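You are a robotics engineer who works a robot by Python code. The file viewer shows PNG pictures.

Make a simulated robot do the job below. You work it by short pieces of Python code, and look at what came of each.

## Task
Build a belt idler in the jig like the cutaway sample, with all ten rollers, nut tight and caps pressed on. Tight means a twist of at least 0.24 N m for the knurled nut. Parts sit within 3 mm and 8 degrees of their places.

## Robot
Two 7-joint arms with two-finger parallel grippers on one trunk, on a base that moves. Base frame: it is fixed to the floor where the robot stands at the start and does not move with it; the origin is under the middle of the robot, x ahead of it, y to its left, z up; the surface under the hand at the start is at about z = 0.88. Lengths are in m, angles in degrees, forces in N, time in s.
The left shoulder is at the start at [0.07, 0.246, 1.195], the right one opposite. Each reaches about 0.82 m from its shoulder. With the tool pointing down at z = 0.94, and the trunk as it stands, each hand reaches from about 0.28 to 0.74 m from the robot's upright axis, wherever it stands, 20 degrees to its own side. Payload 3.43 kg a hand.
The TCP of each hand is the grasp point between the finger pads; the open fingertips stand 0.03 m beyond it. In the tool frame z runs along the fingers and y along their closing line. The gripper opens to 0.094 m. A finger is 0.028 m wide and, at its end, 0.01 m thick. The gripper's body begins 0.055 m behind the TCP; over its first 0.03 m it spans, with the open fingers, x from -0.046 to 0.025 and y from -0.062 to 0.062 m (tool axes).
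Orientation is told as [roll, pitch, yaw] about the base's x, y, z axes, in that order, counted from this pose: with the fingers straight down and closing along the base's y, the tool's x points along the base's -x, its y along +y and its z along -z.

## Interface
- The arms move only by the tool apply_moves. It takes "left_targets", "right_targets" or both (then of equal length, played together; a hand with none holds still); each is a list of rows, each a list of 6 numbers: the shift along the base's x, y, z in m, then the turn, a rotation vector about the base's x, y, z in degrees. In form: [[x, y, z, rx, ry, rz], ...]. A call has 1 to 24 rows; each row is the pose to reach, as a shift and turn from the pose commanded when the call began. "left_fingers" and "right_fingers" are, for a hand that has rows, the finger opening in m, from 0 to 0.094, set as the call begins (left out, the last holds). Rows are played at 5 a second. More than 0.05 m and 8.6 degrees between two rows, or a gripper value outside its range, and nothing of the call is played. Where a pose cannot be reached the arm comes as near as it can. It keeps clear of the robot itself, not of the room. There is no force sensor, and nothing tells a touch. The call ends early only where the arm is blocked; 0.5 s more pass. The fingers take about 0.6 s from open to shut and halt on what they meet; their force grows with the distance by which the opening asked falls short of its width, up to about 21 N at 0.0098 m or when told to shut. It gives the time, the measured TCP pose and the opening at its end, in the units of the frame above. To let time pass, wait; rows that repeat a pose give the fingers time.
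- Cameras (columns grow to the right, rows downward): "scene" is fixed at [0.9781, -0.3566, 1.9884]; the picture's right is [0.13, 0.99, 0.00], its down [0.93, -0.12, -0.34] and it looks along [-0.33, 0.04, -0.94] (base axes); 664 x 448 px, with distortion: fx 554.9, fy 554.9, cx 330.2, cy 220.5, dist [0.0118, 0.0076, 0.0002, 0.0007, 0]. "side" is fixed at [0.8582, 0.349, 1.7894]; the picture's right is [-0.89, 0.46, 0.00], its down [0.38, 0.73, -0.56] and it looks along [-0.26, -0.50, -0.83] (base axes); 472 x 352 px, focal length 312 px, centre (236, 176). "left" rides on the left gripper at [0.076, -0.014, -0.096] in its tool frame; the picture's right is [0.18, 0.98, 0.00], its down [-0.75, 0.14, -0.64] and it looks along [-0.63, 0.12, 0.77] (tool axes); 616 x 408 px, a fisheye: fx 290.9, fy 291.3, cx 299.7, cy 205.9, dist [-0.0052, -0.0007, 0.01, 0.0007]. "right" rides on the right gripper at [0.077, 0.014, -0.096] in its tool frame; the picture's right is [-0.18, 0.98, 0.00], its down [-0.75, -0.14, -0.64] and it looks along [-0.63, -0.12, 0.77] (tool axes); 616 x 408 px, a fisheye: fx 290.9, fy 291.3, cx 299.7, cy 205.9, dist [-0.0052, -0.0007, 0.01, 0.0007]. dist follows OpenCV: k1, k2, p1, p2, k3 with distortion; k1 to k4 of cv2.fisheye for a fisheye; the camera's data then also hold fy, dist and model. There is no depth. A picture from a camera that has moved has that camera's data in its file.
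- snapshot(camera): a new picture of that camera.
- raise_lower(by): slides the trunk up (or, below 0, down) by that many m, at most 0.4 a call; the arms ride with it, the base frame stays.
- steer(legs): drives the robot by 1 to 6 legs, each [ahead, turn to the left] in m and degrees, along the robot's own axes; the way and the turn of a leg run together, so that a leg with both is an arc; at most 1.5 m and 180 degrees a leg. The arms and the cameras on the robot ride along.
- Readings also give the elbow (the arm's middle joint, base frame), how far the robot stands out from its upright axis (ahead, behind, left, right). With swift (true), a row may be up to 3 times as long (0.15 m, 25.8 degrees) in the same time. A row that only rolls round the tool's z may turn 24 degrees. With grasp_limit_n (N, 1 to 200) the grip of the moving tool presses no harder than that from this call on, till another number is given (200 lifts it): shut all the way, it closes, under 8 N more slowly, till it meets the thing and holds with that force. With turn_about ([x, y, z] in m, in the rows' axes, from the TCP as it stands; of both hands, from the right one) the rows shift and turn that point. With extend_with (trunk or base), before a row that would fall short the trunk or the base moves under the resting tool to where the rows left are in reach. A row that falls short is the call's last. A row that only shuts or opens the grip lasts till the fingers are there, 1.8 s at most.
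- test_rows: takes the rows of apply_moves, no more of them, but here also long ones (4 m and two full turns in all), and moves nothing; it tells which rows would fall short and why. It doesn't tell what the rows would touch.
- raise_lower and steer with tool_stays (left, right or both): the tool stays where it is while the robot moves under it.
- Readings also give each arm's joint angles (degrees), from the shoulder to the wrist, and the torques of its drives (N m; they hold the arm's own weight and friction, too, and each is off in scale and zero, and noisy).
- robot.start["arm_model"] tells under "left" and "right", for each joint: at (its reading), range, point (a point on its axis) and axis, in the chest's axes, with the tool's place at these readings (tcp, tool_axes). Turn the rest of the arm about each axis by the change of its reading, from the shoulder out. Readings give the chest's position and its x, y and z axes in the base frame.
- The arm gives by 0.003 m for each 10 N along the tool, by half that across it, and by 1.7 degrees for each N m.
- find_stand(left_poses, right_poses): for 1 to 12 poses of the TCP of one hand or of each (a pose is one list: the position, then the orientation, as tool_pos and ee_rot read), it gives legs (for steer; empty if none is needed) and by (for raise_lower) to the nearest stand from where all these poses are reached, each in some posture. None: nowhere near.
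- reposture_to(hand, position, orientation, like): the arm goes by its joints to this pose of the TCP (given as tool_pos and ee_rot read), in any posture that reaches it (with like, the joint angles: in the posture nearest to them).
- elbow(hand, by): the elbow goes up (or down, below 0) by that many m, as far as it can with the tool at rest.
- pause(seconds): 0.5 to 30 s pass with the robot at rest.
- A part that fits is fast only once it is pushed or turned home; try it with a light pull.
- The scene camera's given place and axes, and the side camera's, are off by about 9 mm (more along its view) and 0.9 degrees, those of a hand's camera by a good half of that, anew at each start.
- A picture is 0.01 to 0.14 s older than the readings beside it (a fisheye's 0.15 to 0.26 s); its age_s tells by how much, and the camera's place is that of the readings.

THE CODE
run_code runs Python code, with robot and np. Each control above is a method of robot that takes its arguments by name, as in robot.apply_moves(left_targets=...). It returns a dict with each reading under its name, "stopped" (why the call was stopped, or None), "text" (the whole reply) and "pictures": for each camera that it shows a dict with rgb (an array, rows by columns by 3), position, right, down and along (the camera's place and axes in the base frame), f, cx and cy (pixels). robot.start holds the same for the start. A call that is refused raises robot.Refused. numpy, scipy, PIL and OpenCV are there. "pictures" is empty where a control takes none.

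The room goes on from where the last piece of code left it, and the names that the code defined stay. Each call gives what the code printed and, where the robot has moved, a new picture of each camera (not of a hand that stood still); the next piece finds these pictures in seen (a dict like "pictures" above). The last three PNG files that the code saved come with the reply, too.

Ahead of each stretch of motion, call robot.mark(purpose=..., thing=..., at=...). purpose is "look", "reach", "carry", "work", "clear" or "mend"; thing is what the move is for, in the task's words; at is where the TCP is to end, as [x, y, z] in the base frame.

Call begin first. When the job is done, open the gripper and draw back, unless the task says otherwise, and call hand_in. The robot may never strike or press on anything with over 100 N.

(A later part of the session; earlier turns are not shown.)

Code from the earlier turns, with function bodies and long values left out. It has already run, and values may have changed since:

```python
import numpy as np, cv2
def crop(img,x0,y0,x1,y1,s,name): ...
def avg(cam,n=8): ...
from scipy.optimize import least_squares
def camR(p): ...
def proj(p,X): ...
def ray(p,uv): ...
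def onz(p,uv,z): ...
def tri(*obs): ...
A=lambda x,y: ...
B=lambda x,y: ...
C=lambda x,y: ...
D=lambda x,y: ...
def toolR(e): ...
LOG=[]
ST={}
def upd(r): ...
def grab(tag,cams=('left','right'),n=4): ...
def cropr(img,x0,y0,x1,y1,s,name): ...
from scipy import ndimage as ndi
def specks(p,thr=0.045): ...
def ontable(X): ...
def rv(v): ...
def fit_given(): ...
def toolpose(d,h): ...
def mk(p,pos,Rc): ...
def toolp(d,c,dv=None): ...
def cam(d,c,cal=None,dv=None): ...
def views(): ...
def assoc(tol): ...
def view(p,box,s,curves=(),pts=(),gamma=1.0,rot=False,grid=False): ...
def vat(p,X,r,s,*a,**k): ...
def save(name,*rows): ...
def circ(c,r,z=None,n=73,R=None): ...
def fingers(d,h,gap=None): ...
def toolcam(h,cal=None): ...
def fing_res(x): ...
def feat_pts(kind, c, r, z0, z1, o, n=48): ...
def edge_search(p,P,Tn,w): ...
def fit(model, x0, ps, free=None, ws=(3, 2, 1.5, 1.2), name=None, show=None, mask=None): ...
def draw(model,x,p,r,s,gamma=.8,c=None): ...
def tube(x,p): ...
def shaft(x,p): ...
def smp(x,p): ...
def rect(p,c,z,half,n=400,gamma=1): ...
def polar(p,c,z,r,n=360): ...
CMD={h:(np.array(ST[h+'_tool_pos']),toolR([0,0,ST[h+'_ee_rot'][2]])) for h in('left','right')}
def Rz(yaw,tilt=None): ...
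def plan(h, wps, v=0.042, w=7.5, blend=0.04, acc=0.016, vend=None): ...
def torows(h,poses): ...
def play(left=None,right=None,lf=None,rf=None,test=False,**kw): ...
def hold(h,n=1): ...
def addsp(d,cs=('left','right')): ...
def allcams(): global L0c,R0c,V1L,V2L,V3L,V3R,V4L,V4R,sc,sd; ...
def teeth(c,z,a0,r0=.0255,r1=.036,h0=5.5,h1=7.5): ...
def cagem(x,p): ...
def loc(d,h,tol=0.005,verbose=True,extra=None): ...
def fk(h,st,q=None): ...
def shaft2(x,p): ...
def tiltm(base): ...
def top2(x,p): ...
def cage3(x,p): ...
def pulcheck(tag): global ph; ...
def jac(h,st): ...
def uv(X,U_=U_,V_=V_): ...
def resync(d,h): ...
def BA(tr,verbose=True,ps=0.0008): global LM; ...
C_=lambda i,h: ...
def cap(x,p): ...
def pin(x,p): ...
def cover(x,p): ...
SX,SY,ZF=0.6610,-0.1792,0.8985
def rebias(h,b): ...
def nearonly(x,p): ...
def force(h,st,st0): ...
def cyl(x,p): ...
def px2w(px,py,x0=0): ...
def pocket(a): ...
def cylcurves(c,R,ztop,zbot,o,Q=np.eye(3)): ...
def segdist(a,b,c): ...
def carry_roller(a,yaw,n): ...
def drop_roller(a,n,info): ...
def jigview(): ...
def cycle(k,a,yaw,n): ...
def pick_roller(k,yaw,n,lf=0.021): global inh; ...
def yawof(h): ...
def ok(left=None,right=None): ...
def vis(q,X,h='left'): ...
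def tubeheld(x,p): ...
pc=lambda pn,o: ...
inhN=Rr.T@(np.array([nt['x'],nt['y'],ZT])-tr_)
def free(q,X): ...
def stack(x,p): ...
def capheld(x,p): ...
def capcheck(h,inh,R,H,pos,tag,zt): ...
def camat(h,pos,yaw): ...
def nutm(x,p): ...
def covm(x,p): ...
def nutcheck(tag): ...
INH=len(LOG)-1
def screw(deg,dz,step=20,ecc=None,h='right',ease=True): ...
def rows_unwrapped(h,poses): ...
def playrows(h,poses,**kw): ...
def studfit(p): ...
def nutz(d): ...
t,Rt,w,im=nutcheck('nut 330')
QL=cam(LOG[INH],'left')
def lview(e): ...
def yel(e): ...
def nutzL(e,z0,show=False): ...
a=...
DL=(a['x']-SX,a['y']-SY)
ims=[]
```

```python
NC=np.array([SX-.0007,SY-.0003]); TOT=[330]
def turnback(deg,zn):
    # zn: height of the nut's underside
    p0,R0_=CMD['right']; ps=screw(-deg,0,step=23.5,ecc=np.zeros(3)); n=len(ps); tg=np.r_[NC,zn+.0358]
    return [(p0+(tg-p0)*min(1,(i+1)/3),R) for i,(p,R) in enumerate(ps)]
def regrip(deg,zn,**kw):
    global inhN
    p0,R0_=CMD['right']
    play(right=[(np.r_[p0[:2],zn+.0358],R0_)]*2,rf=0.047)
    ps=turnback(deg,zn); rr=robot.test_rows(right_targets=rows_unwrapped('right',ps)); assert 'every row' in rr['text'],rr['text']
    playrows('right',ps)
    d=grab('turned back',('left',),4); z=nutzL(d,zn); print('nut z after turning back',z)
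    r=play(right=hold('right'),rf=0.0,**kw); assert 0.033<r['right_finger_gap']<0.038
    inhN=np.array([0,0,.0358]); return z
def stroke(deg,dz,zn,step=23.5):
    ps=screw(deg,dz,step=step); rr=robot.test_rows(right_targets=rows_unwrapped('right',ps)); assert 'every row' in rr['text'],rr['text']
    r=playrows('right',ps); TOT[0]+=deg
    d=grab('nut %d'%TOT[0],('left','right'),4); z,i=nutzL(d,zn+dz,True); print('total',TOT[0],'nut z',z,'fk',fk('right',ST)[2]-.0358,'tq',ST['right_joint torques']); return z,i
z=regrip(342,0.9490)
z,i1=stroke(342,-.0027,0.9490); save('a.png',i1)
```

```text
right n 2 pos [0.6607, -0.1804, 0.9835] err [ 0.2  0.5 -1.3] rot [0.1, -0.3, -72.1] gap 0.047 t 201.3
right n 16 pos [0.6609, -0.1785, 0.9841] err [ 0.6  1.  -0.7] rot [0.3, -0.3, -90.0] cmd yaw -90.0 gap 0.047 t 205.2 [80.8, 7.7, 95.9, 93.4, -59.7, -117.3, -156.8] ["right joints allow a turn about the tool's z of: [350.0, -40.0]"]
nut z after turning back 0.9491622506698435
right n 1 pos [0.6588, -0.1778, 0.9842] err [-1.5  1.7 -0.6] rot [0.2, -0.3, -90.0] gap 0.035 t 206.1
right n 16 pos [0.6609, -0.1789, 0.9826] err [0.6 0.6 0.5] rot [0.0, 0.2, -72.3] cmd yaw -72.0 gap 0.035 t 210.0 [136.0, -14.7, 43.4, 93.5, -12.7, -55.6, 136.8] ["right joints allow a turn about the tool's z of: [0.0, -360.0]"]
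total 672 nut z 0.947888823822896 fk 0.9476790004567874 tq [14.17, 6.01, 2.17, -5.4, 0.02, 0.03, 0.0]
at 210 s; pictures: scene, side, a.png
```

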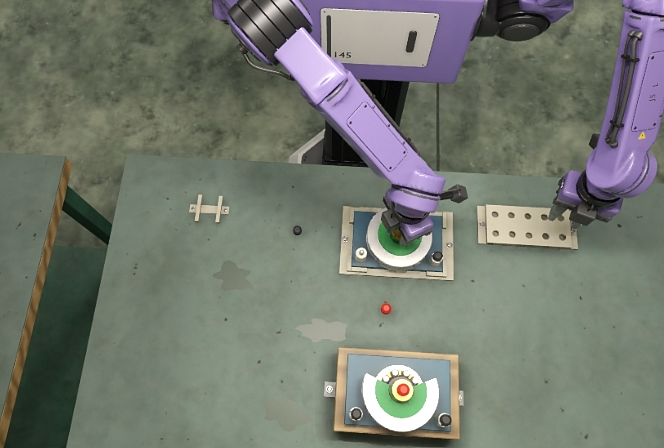

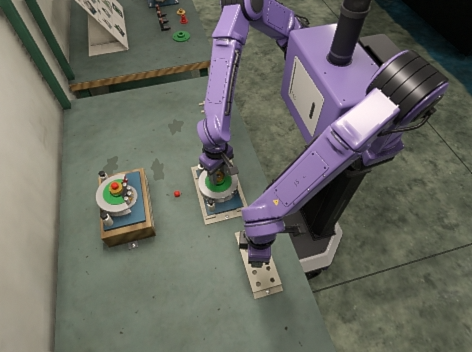

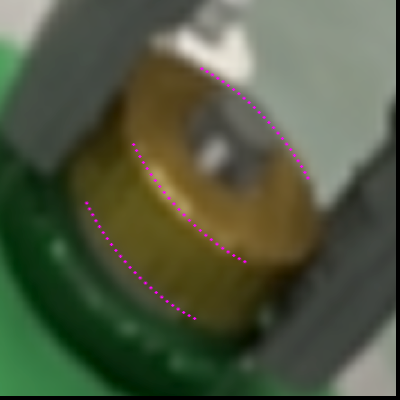

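```python
def nutgap(e,z0):
    p=cam(e,'right')
    a=fit(lambda x,p:[feat_pts((-45,45),(x['x'],x['y']),.0442,.9312,0,p['position']),feat_pts((-55,55),(x['x'],x['y']),.065,.9295,0,p['position'])],dict(x=SX,y=SY),[p],ws=(3,2,1.5,1))
    m=lambda x,p:[feat_pts((140,220),(a['x'],a['y']),.0181,x['z']+.011,0,p['position'],64),feat_pts((-40,40),(a['x'],a['y']),.0181,x['z'],0,p['position'],48)]
    b=fit(m,dict(z=z0),[p],ws=(3,2,1.5,1)); return round(b['z'],4),draw(m,b,p,55,4,gamma=.6)
EN=[e for e in LOG if e['tag'] in('nut 330','nut 672')]
print([nutgap(e,z_)[0] for e,z_ in zip(EN,(.949,.9477))])
z=regrip(342,0.9476)
z,i1=stroke(342,-.0019,0.9476); g,i2=nutgap(LOG[-1],.946); print(g); save('a.png',[i1,i2])
```

```text
[np.float64(0.9501), np.float64(0.9481)]
right n 2 pos [0.6599, -0.1794, 0.9828] err [-0.4  0.1 -0.6] rot [-0.2, -0.3, -71.9] gap 0.0473 t 210.8
right n 16 pos [0.6607, -0.1802, 0.9839] err [ 0.4 -0.7  0.5] rot [0.1, -0.1, -90.1] cmd yaw -90.0 gap 0.0473 t 214.7 [80.3, 7.8, 96.1, 93.5, -60.1, -117.3, -157.0] ["right joints allow a turn about the tool's z of: [350.0, -20.0]"]
nut z after turning back 0.9474404742170339
right n 1 pos [0.6603, -0.18, 0.9838] err [ 0.  -0.5  0.4] rot [0.0, -0.1, -90.1] gap 0.035 t 215.6
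right n 16 pos [0.6612, -0.1788, 0.9817] err [0.9 0.7 0.2] rot [0.3, -0.3, -72.3] cmd yaw -72.0 gap 0.035 t 219.5 [135.2, -14.3, 43.9, 93.3, -14.3, -56.2, 138.1] ["right joints allow a turn about the tool's z of: [0.0, -360.0]"]
total 1014 nut z 0.9456257414044072 fk 0.945743294022138 tq [14.59, 6.4, 1.94, -6.53, -0.12, 0.06, 0.01]
0.9467
at 219 s; pictures: scene, side, a.png
```

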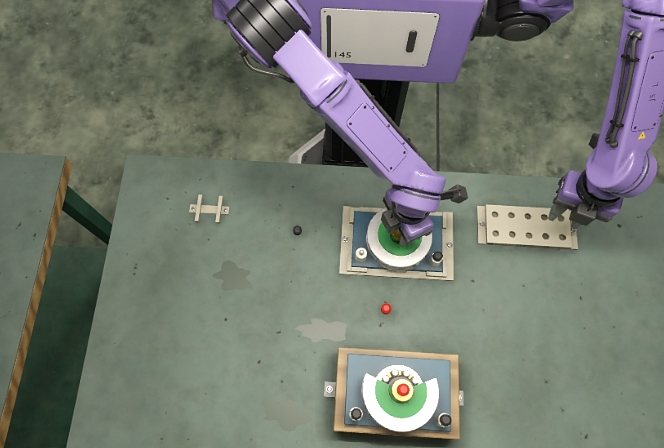

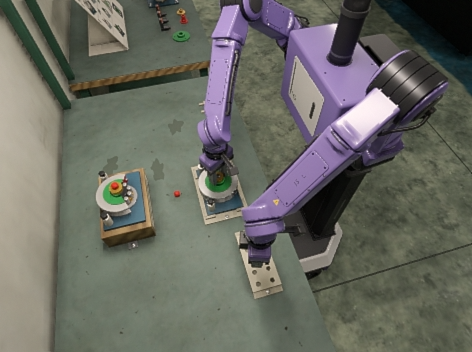

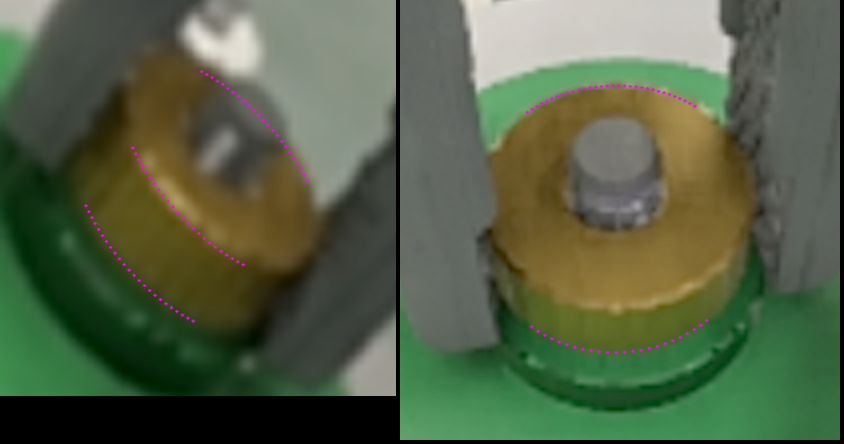

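```python
z=regrip(342,0.9459,grasp_limit_n=15)
z,i1=stroke(342,-.0017,0.9459); g,i2=nutgap(LOG[-1],.9445); print(g); save('a.png',[i1,i2])
```

```text
right n 2 pos [0.6616, -0.1789, 0.9814] err [ 1.3  0.6 -0.3] rot [0.1, -0.2, -72.0] gap 0.0473 t 220.2
right n 16 pos [0.6616, -0.1787, 0.9816] err [ 1.3  0.8 -0.1] rot [0.1, -0.2, -90.0] cmd yaw -90.0 gap 0.0473 t 224.1 [80.3, 7.8, 95.9, 93.4, -60.3, -117.0, -157.1] ["right joints allow a turn about the tool's z of: [350.0, -20.0]"]
nut z after turning back 0.945427836617009
right n 1 pos [0.6612, -0.1785, 0.9814] err [ 0.9  1.  -0.3] rot [0.1, -0.2, -90.0] gap 0.0354 t 225.2
right n 16 pos [0.6609, -0.1783, 0.9791] err [ 0.6  1.2 -0.9] rot [0.1, 0.0, -71.9] cmd yaw -72.0 gap 0.0354 t 229.1 [134.7, -13.8, 44.2, 93.6, -15.4, -55.9, 138.4] ["right joints allow a turn about the tool's z of: [10.0, -360.0]"]
total 1356 nut z 0.9443959862911926 fk 0.9428370693470927 tq [15.07, 6.8, 2.31, -5.54, -0.06, -0.47, 0.02]
0.9448
at 229 s; pictures: scene, side, a.png
```

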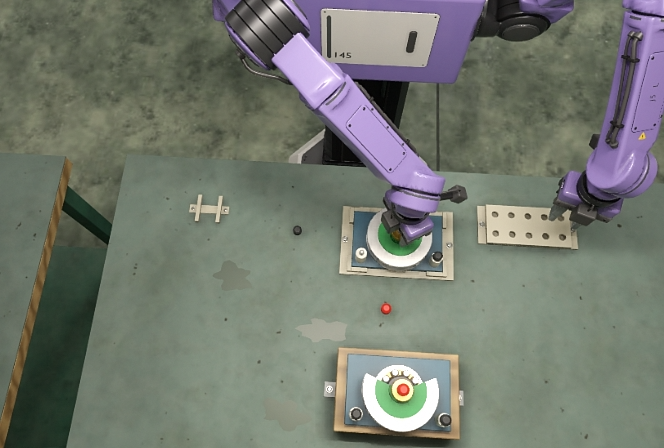

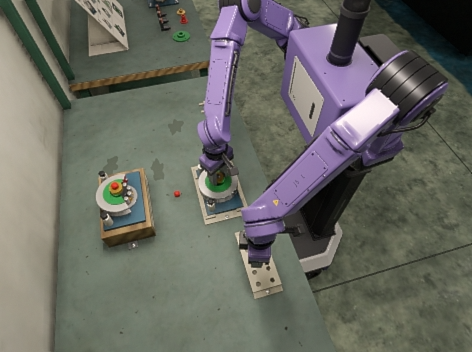

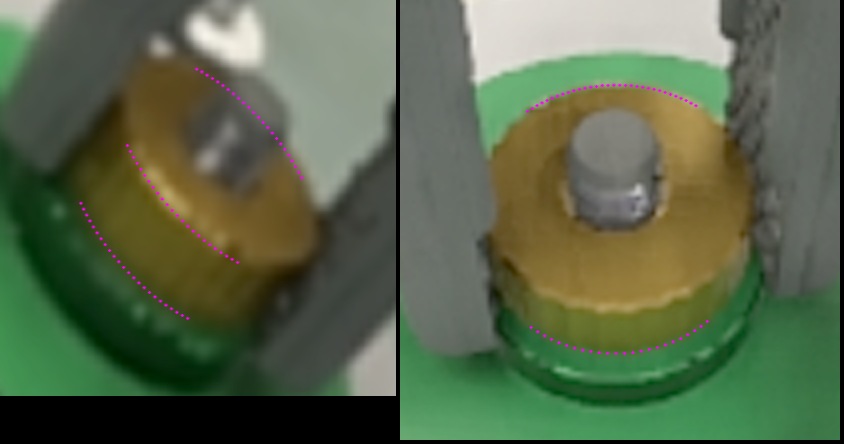

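```python
z=regrip(342,0.9444)
zn=0.9444; ims=[]
for k in range(4):
    zn_=zn-0.0004
    z,i1=stroke(85,-.0004,zn,step=22); zn=zn_; g,i2=nutgap(LOG[-1],zn); print('   right cam z',g); ims.append(i2)
    if abs(ST['right_joint torques'][6])>0.2: break
save('a.png',ims[-3:])
```

```text
right n 2 pos [0.6609, -0.1813, 0.9793] err [ 0.6 -1.8 -0.9] rot [0.1, 0.0, -71.9] gap 0.0476 t 230.0
right n 16 pos [0.66, -0.1787, 0.9808] err [-0.3  0.8  0.6] rot [0.0, -0.3, -90.0] cmd yaw -90.0 gap 0.0476 t 233.9 [79.4, 7.6, 95.9, 93.2, -61.1, -117.1, -157.3] ["right joints allow a turn about the tool's z of: [350.0, -20.0]"]
nut z after turning back 0.9441962473779802
right n 1 pos [0.6595, -0.1785, 0.9806] err [-0.8  1.   0.4] rot [0.0, -0.2, -90.0] gap 0.0356 t 235.0
right n 5 pos [0.6601, -0.179, 0.9803] err [-0.2  0.5  0.5] rot [0.0, -0.2, -174.6] cmd yaw -175.0 gap 0.0356 t 236.7 [92.2, 7.7, 84.0, 93.1, -56.4, -101.6, -79.8] ["right joints allow a turn about the tool's z of: [270.0, -120.0]"]
total 1441 nut z 0.9440000000000001 fk 0.9424370278406617 tq [17.41, -0.17, 8.63, -0.72, 0.0, 0.24, 0.21]
   right cam z 0.9423
at 237 s; pictures: scene, right, side, a.png
```

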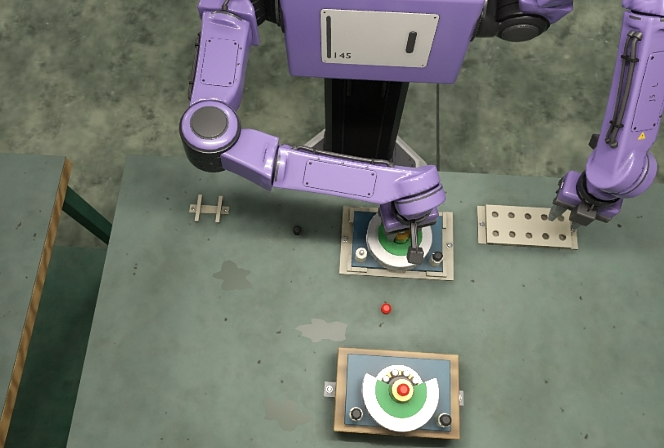

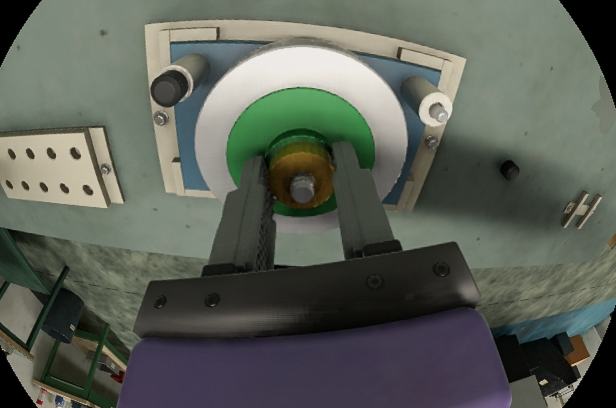

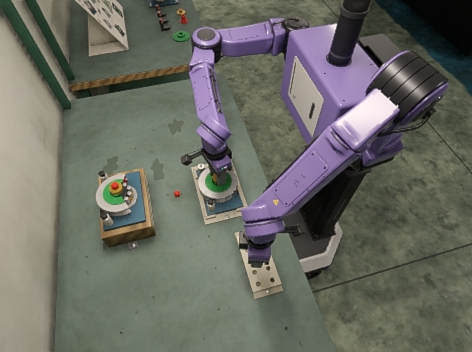

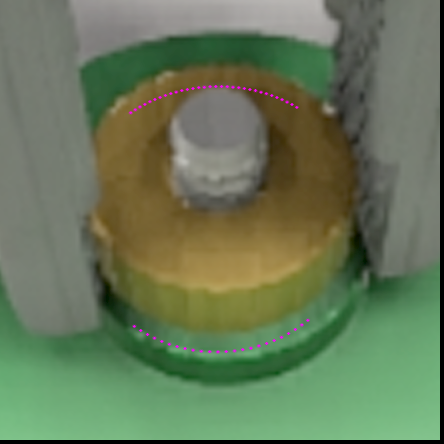

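```python
print('fk',fk('right',ST),'cmd',CMD['right'][0]); loc(LOG[-1],'right')
r=upd(robot.pause(seconds=0.5)); print(r['right_tool_pos'],r['right_ee_rot'],r['right_joint torques'],r['right_joint angles'],r['right_finger_gap'],fk('right',ST))
d=grab('nut seated?',('right','left'),4); t,Rt=loc(d,'right'); p=cam(d,'right')
save('a.png',[vat(p,[SX,SY,.95],60,5,[circ([SX,SY,.9538],.0181),circ([SX,SY,.9665],.0053),circ([SX,SY,.9425],.0207)],rot=True,gamma=.7),vat(lview(d),[SX,SY,.955],35,7,rot=True,gamma=.8)])
print('free J7:',[e['st']['right_joint torques'][6] for e in LOG if e['tag'].startswith(('nut','turned back'))])
```

```text
fk [ 0.6596 -0.1792  0.9782] cmd [ 0.6603 -0.1795  0.9798]
right specks 15 dv [ 1.  -0.2 -0.9] [0.03 0.   0.5 ] pos [ 0.6621 -0.1799  0.9789] vs cmd [ 1.8 -0.4 -0.9] res 0.11
[0.6601, -0.179, 0.9803] [0.0, -0.2, -174.7] [16.97, 0.43, 8.9, -0.41, -0.14, 0.21, 0.08] [92.2, 7.7, 84.0, 93.1, -56.4, -101.6, -79.7] 0.0356 [ 0.6596 -0.1792  0.9783]
right specks 15 dv [ 1.  -0.2 -0.9] [0.01 0.   0.08] pos [ 0.6621 -0.1798  0.9789] vs cmd [ 1.8 -0.3 -0.9] res 0.12
free J7: [-0.04, -0.09, -0.05, -0.11, 0.01, -0.01, -0.13, 0.0, -0.1, 0.01, -0.1, 0.02, -0.1, 0.21, 0.08]
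at 237 s; pictures: scene, side, a.png
```

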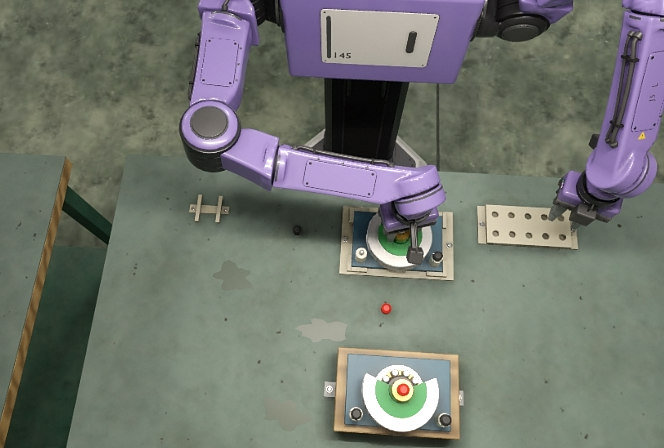

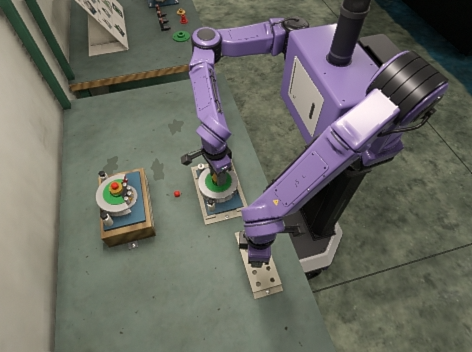

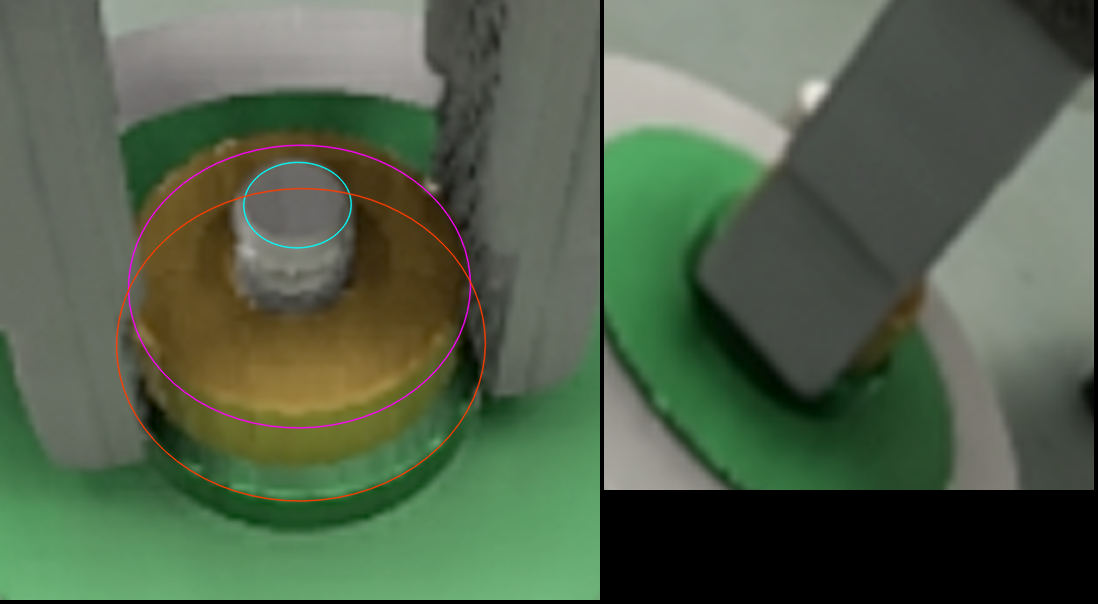

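```python
before=d
r=play(right=hold('right'),rf=0.0,grasp_limit_n=200)
b0=grab('pre-tighten',('right',),4)
r=playrows('right',screw(24,0,step=8)); print('tq',r['right_joint torques'],'lag',r['right_ee_rot'][2]-yawof('right'))
b1=grab('tighten',('right','left'),4)
save('a.png',[view(e['right'],(255,130,350,225),6,rot=True,gamma=.7) for e in(b0,b1)])
```

```text
right n 1 pos [0.6601, -0.179, 0.9803] err [-0.2  0.5  0.5] rot [0.0, -0.3, -174.8] gap 0.0352 t 237.6
right n 3 pos [0.6608, -0.1795, 0.9793] err [ 0.5  0.  -0.5] rot [0.0, -0.2, 161.1] cmd yaw 161.0 gap 0.0354 t 238.8 [94.6, 7.5, 81.2, 93.3, -55.9, -97.9, -57.3] ["right joints allow a turn about the tool's z of: [240.0, -140.0]"]
tq [17.58, 0.66, 8.24, -1.27, 0.08, 0.01, 0.18] lag 0.10000000000002274
at 239 s; pictures: scene, right, side, a.png
```

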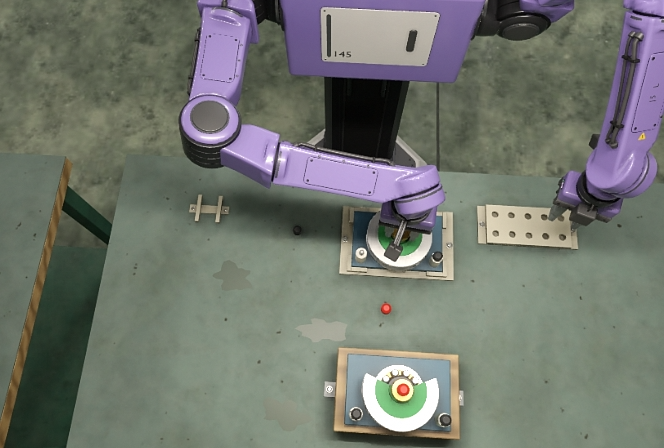

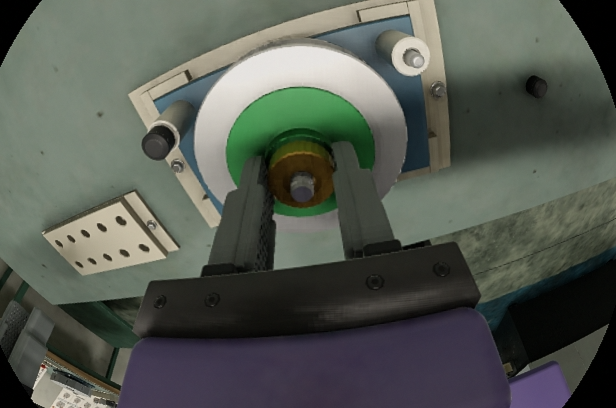

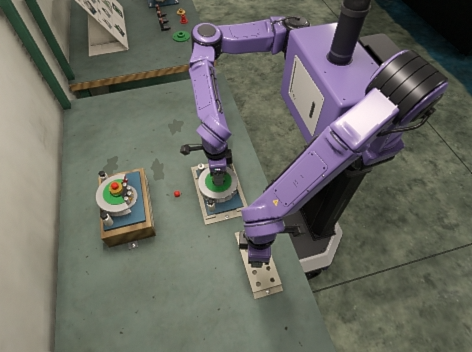

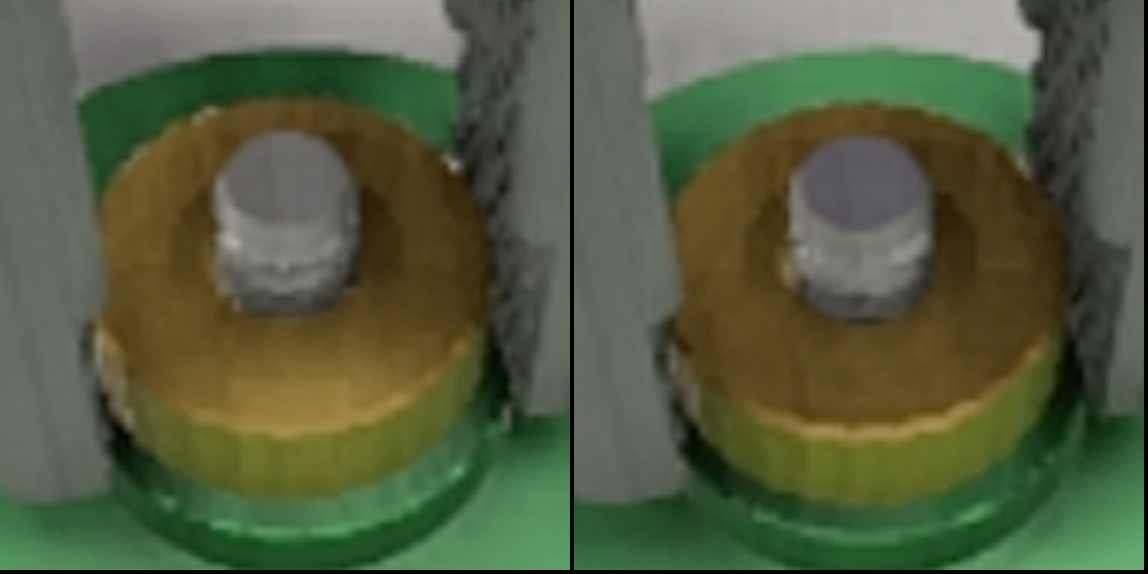

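```python
def knurl(e,x0=None):
    p=mk(e['right'],*(lambda q:(q['position'],camR(q).T))(toolcam('right')))
    # nut in the tool frame (z points down): fit its rim, then unroll its side
    def m(x,p):
        a=np.radians(np.r_[np.linspace(-50,50,30)]); b=np.radians(np.r_[np.linspace(135,225,30)])
        f=lambda a,z:(np.c_[x['x']+.0181*np.cos(a),x['y']+.0181*np.sin(a),np.full(len(a),z)],np.c_[-np.sin(a),np.cos(a),0*a])
        return [f(a,x['z']),f(b,x['z']-.011)]
    c=fit(m,x0 or dict(x=-.001,y=0,z=.035),[p],['x','y'],ws=(4,3,2,1.5))
    a=np.radians(np.arange(-50,50,.25)); zz=c['z']-np.linspace(-.001,.013,57)
    A_,Z_=np.meshgrid(a,zz); q=proj(p,np.c_[c['x']+.018*np.cos(A_.ravel()),c['y']+.018*np.sin(A_.ravel()),Z_.ravel()]).astype(np.float32).reshape(*A_.shape,2)
    im=cv2.remap(p['rgb'].astype(np.float32),q[...,0],q[...,1],cv2.INTER_CUBIC); g=np.log(im[...,:2].mean(2)+5)
    hp=g-ndi.gaussian_filter1d(g,24,axis=1); s=hp[10:42].mean(0)*np.hanning(len(a))
    F=[(s*np.exp(-1j*n*a)).sum() for n in range(20,61)]
    return c,np.array(F),cv2.resize(np.clip(128+hp*900,0,255).astype(np.uint8),None,fx=2,fy=2)[...,None].repeat(3,2)
ims=[]
for e in[e for e in LOG if e['tag'] in('nut 1356','nut 1441','nut seated?','pre-tighten','tighten','nut hover','nut start 2','nut 160','nut 330')]:
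    c,F,im=knurl(e,dict(x=.001,y=0,z=.0358) if e['tag'] in('nut 1356','nut hover','nut start 2','nut 160','nut 330') else None); k=np.abs(F).argmax(); print(e['tag'],np.round([c['x'],c['y']],4),'n',20+k,round(abs(F[k]),2),'phases 32,36,40',np.round(np.degrees(np.angle(F[[12,16,20]])))); ims.append(im)
save('a.png',*ims)
```

```text
nut hover [ 0.0011 -0.0005] n 25 2.01 phases 32,36,40 [-114. -100.  133.]
nut start 2 [ 0.0011 -0.0004] n 25 1.53 phases 32,36,40 [-80. -75. 131.]
nut 160 [ 0.001  -0.0005] n 30 1.12 phases 32,36,40 [90. 56. 54.]
nut 330 [ 0.001  -0.0005] n 25 2.17 phases 32,36,40 [ -48.  -67. -126.]
nut 1356 [ 0.0023 -0.    ] n 36 1.64 phases 32,36,40 [ 130.  177. -138.]
nut 1441 [-0.0019 -0.0003] n 24 2.43 phases 32,36,40 [ 68.  25. -73.]
nut seated? [-0.0019 -0.0003] n 25 1.34 phases 32,36,40 [ 52.  15. -97.]
pre-tighten [-0.0019 -0.0003] n 24 2.27 phases 32,36,40 [ 71.  34. -65.]
tighten [-0.0013 -0.0004] n 31 2.41 phases 32,36,40 [  10.  -47. -126.]
at 239 s; pictures: a.png
```

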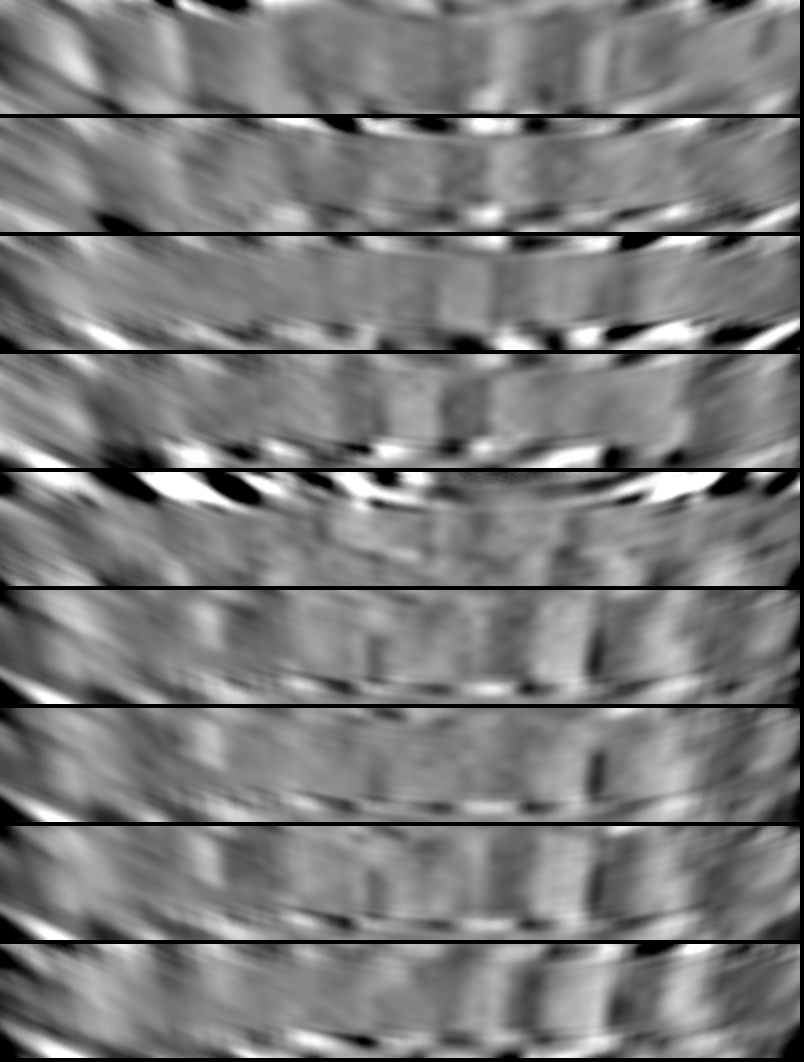

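```python
def twist(deg,n=1):
    p0,R0_=CMD['right']; t0=ST['clock']
    r=playrows('right',[(p0,rv([0,0,-np.radians(deg)*(i+1)/n])@R0_) for i in range(n)])
    print('dt',round(r['clock']-t0,2),'tq7',r['right_joint torques'][6],'lag',round(r['right_ee_rot'][2]-yawof('right'),2))
    return grab('twist',('right',),6)
b2=twist(4)
save('a.png',*[knurl(e)[2] for e in(b0,b1,b2)]); print([knurl(e)[0] for e in(b1,b2)])
```

```text
right n 1 pos [0.661, -0.1796, 0.9793] err [ 0.7 -0.1 -0.5] rot [0.0, -0.1, 157.2] cmd yaw 157.0 gap 0.0351 t 240.0 [95.4, 7.4, 80.4, 93.3, -55.5, -96.9, -53.8] ["right joints allow a turn about the tool's z of: [240.0, -130.0]"]
dt 1.2 tq7 0.18 lag 0.2
[{'x': np.float64(-0.0013402779085848497), 'y': np.float64(-0.00038039712023968305), 'z': 0.035}, {'x': np.float64(-0.0016015659602197027), 'y': np.float64(-0.0004307487744574552), 'z': 0.035}]
at 240 s; pictures: scene, right, side, a.png
```

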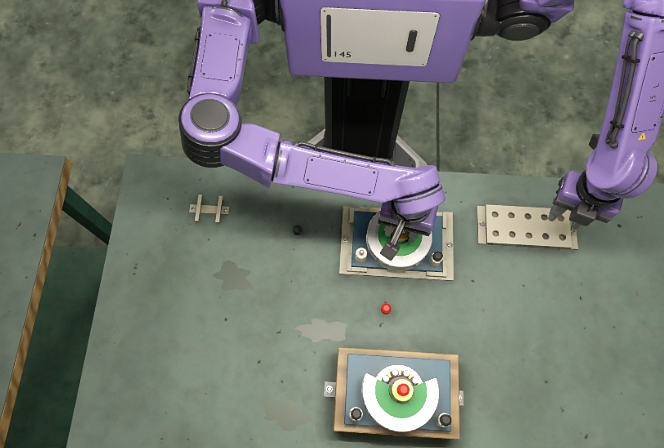

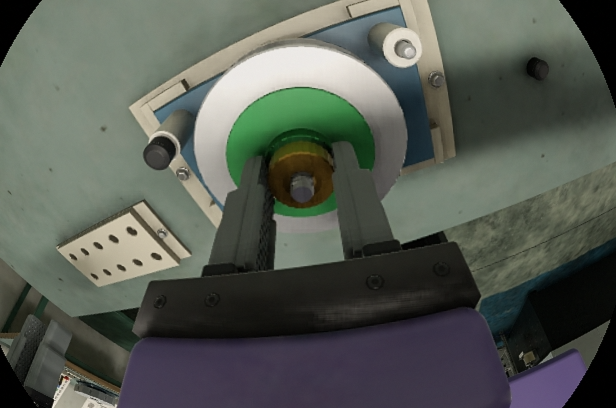

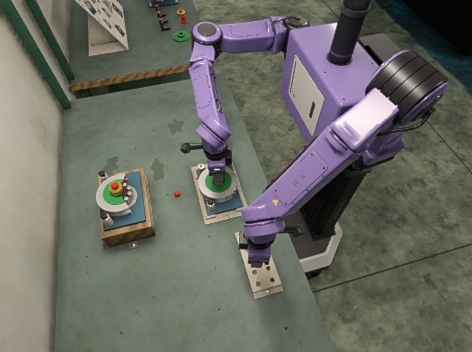

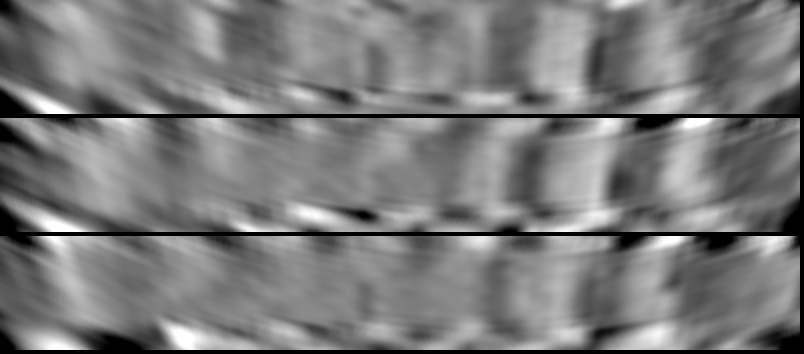

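```python
print(ST['right_ee_rot'],ST['right_joint angles'][6])
b3=twist(1.0)
save('a.png',*[knurl(e)[2] for e in(b1,b2,b3)])
```

```text
[0.0, -0.1, 157.2] -53.8
right n 1 pos [0.661, -0.1796, 0.9793] err [ 0.7 -0.1 -0.5] rot [0.0, -0.2, 156.2] cmd yaw 156.0 gap 0.0351 t 241.2 [95.7, 7.3, 80.2, 93.4, -55.4, -96.6, -52.9] ["right joints allow a turn about the tool's z of: [240.0, -150.0]"]
dt 1.2 tq7 0.17 lag 0.2
at 241 s; pictures: scene, side, a.png
```

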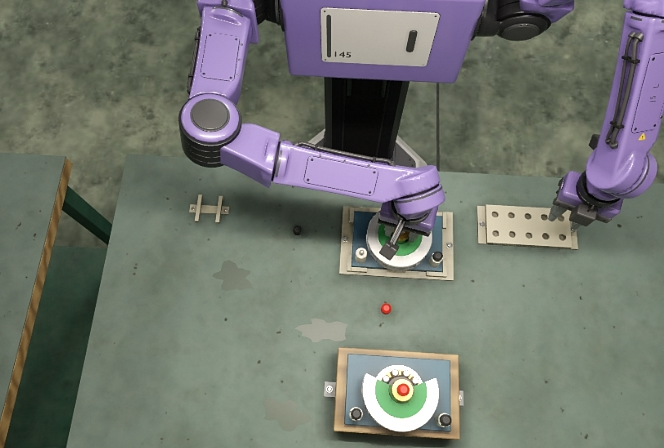

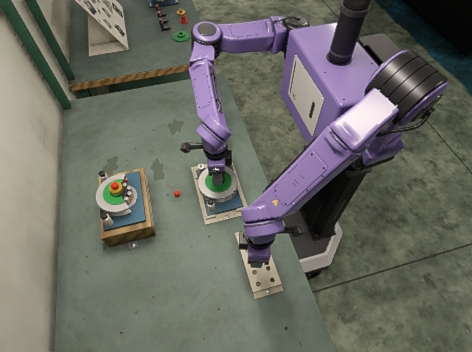

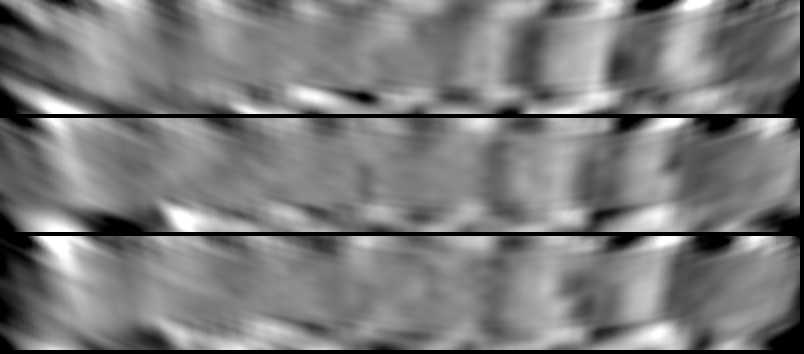

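```python
def yawvis(d):
    t,Rt=loc(d,'right',verbose=False); return np.degrees(np.arctan2(-Rt[1,0],-Rt[0,0]))
def imgyaw(a,b):
    # rotation of the hand between two pictures, from the fixed background
    pa=toolcam('right'); ga=cv2.cvtColor(a,cv2.COLOR_RGB2GRAY); gb=cv2.cvtColor(b,cv2.COLOR_RGB2GRAY)
    m=np.zeros_like(ga); m[10:215,30:200]=255; m[10:215,400:590]=255
    f0=cv2.goodFeaturesToTrack(ga,150,0.02,6,mask=m); f1,st,_=cv2.calcOpticalFlowPyrLK(ga,gb,f0,None,winSize=(15,15)); f0=f0[st[:,0]>0,0];f1=f1[st[:,0]>0,0]
    def pl(f): dd=ray(pa,f); X=pa['position']+dd*((0.09-pa['position'][2])/dd[:,2])[:,None]; return X[:,:2]
    A_,B_=pl(f0),pl(f1); k=np.linalg.norm(A_,axis=1)<.25; A_,B_=A_[k],B_[k]
    s=least_squares(lambda v:(A_+v[:2]+v[2]*np.c_[-A_[:,1],A_[:,0]]-B_).ravel(),np.zeros(3),loss='soft_l1',f_scale=1e-4); return -np.degrees(s.x[2])
seq=[b3]; print('t',ST['clock'],'tq',ST['right_joint torques'][6])
for i in range(2):
    r=upd(robot.pause(seconds=0.5)); e=grab('rest',('right',),8); print('t',r['clock'],'tq',r['right_joint torques'][6],'yaw',r['right_ee_rot'][2],'j7',r['right_joint angles'][6],'turned since last picture',round(imgyaw(seq[-1]['right']['rgb'],e['right']['rgb']),3)); seq.append(e)
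print('check 1 deg',imgyaw(b2['right']['rgb'],b3['right']['rgb']),'4 deg',imgyaw(b1['right']['rgb'],b2['right']['rgb']))
print('pulley weight',force('right',LOG[16]['st'],LOG[18]['st']),LOG[16]['st']['right_joint torques'],LOG[18]['st']['right_joint torques'])
```

```text
t 241.2 tq 0.17
t 241.7 tq 0.18 yaw 156.1 j7 -52.8 turned since last picture 0.082
t 242.2 tq 0.06 yaw 156.1 j7 -52.7 turned since last picture 0.071
check 1 deg 0.9837958841148843 4 deg 4.518321851743964
pulley weight [-1.4542 -1.4773 -4.3913] [16.55, 3.27, 6.05, -5.47, -0.06, -0.37, -0.09] [15.13, 2.21, 4.68, -3.77, -0.01, -0.05, -0.03]
at 242 s; pictures: scene, side
```

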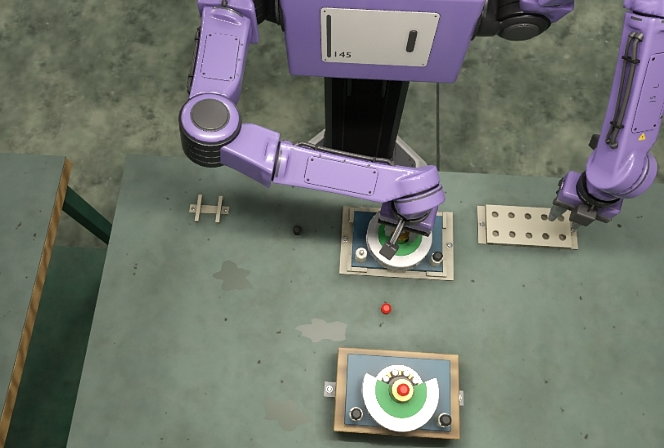

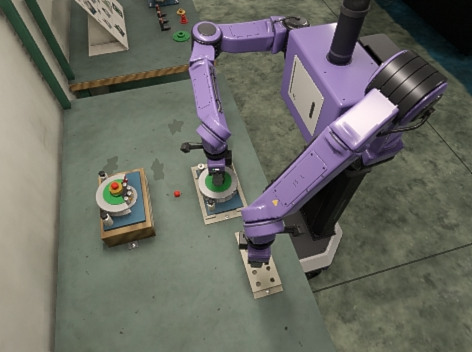

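```python
print({k:v for k,v in ST.items() if k not in('pictures','text')})
print(CMD)
from PIL import Image
for c in ['scene','side','right']:
    s=robot.snapshot(camera=c)
    Image.fromarray(s['pictures'][c]['rgb']).resize((s['pictures'][c]['rgb'].shape[1]*2,s['pictures'][c]['rgb'].shape[0]*2),Image.LANCZOS).save(f'now_{c}.png')
```

```text
{'stopped': None, 'clock': 242.2, 'left_tool_pos': [0.6887, 0.1198, 1.0287], 'left_ee_rot': [0.3, -0.1, -29.8], 'left_finger_gap': 0.0322, 'left_joint angles': [167.3, 14.8, -17.8, 125.5, -4.3, -44.8, -15.5], 'left_joint torques': [9.96, -5.34, 3.07, -5.72, -0.1, 0.04, 0.08], 'left_elbow': [0.4532, 0.1211, 1.46], 'right_tool_pos': [0.661, -0.1796, 0.9793], 'right_ee_rot': [0.0, -0.2, 156.1], 'right_finger_gap': 0.0351, 'right_joint angles': [95.7, 7.3, 80.2, 93.4, -55.4, -96.6, -52.7], 'right_joint torques': [17.71, 0.41, 9.22, -0.29, 0.18, 0.26, 0.06], 'right_elbow': [0.5405, -0.4911, 1.2206], 'trunk travel left (down, up)': [-0.774, 0.066], 'robot x, y, heading': [0.2379, -0.1698, -10.9], 'stands out': [0.517, 0.272, 0.425, 0.316], 'chest position': [0.2377, -0.1698, 1.1975], 'chest axes': [[0.9813, -0.1926, -0.0007], [0.1926, 0.9813, -0.0001], [0.0007, 0.0, 1.0]], 'arm_model': {'left': {'at': [142.93, 1.1, 35.16, 73.96, 4.91, -90.32, 61.09], 'range': [[-66.0, 170.0], [-23.0, 147.0], [-147.0, 147.0], [2.0, 144.0], [-164.0, 164.0], [-164.0, 164.0], [-172.0, 172.0]], 'point': [[0.0698, 0.1772, 0.0001], [0.0698, 0.2464, 0.0001], [0.1222, 0.2481, 0.0694], [0.2638, 0.2349, 0.2167], [0.3612, 0.1815, 0.2173], [0.5432, 0.0569, 0.1616], [0.5432, 0.0568, 0.1066]], 'axis': [[0.0, -1.0, 0.0001], [-0.798, 0.0001, 0.6026], [-0.6025, -0.0193, -0.7979], [0.45, 0.8174, -0.3597], [-0.7999, 0.548, 0.2445], [-0.759, -0.4179, 0.4994], [-0.0014, 0.0006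, 1.0]], 'slides': [False, False, False, False, False, False, False], 'tcp': [0.5434, 0.0568, -0.0284], 'tool_axes': [[-1.0, 0.0005, -0.0014], [0.0005, 1.0, -0.0006], [0.0014, -0.0006, -1.0]]}, 'right': {'at': [169.6, -12.69, -39.73, 101.58, 45.02, -94.25, -13.63], 'range': [[-66.0, 170.0], [-23.0, 147.0], [-147.0, 147.0], [2.0, 144.0], [-164.0, 164.0], [-164.0, 164.0], [-172.0, 172.0]], 'point': [[0.0698, -0.177, 0.0001], [0.0698, -0.2462, 0.0001], [0.0851, -0.2271, 0.0834], [0.144, -0.201, 0.2779], [0.2319, -0.2685, 0.2851], [0.3981, -0.4174, 0.2412], [0.3982, -0.4175, 0.1862]], 'axis': [[0.0, -1.0, 0.0001], [0.9836, 0.0, -0.1804], [0.176, 0.2197, 0.9596], [0.5982, 0.7503, -0.2815], [0.7306, -0.6549, -0.1932], [-0.2024, -0.842, -0.5], [0.0015, -0.0006, -1.0]], 'slides': [False, False, False, False, False, False, False], 'tcp': [0.3984, -0.4175, 0.0512], 'tool_axes': [[-1.0, -0.001, -0.0015], [-0.001, 1.0, -0.0006], [0.0015, -0.0006, -1.0]]}}, "left joints allow a turn about the tool's z of": [160.0, -160.0], "right joints allow a turn about the tool's z of": [240.0, -150.0]}
{'left': (array([0.69, 0.12, 1.03]), array([[-0.866,  0.5  ,  0.   ],
       [ 0.5  ,  0.866,  0.   ],
       [ 0.   ,  0.   , -1.   ]])), 'right': (array([ 0.6603, -0.1795,  0.9798]), array([[ 0.9135, -0.4067,  0.    ],
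       [-0.4067, -0.9135,  0.    ],
       [ 0.    ,  0.    , -1.    ]]))}
at 242 s; pictures: now_scene.png, now_side.png, now_right.png
```

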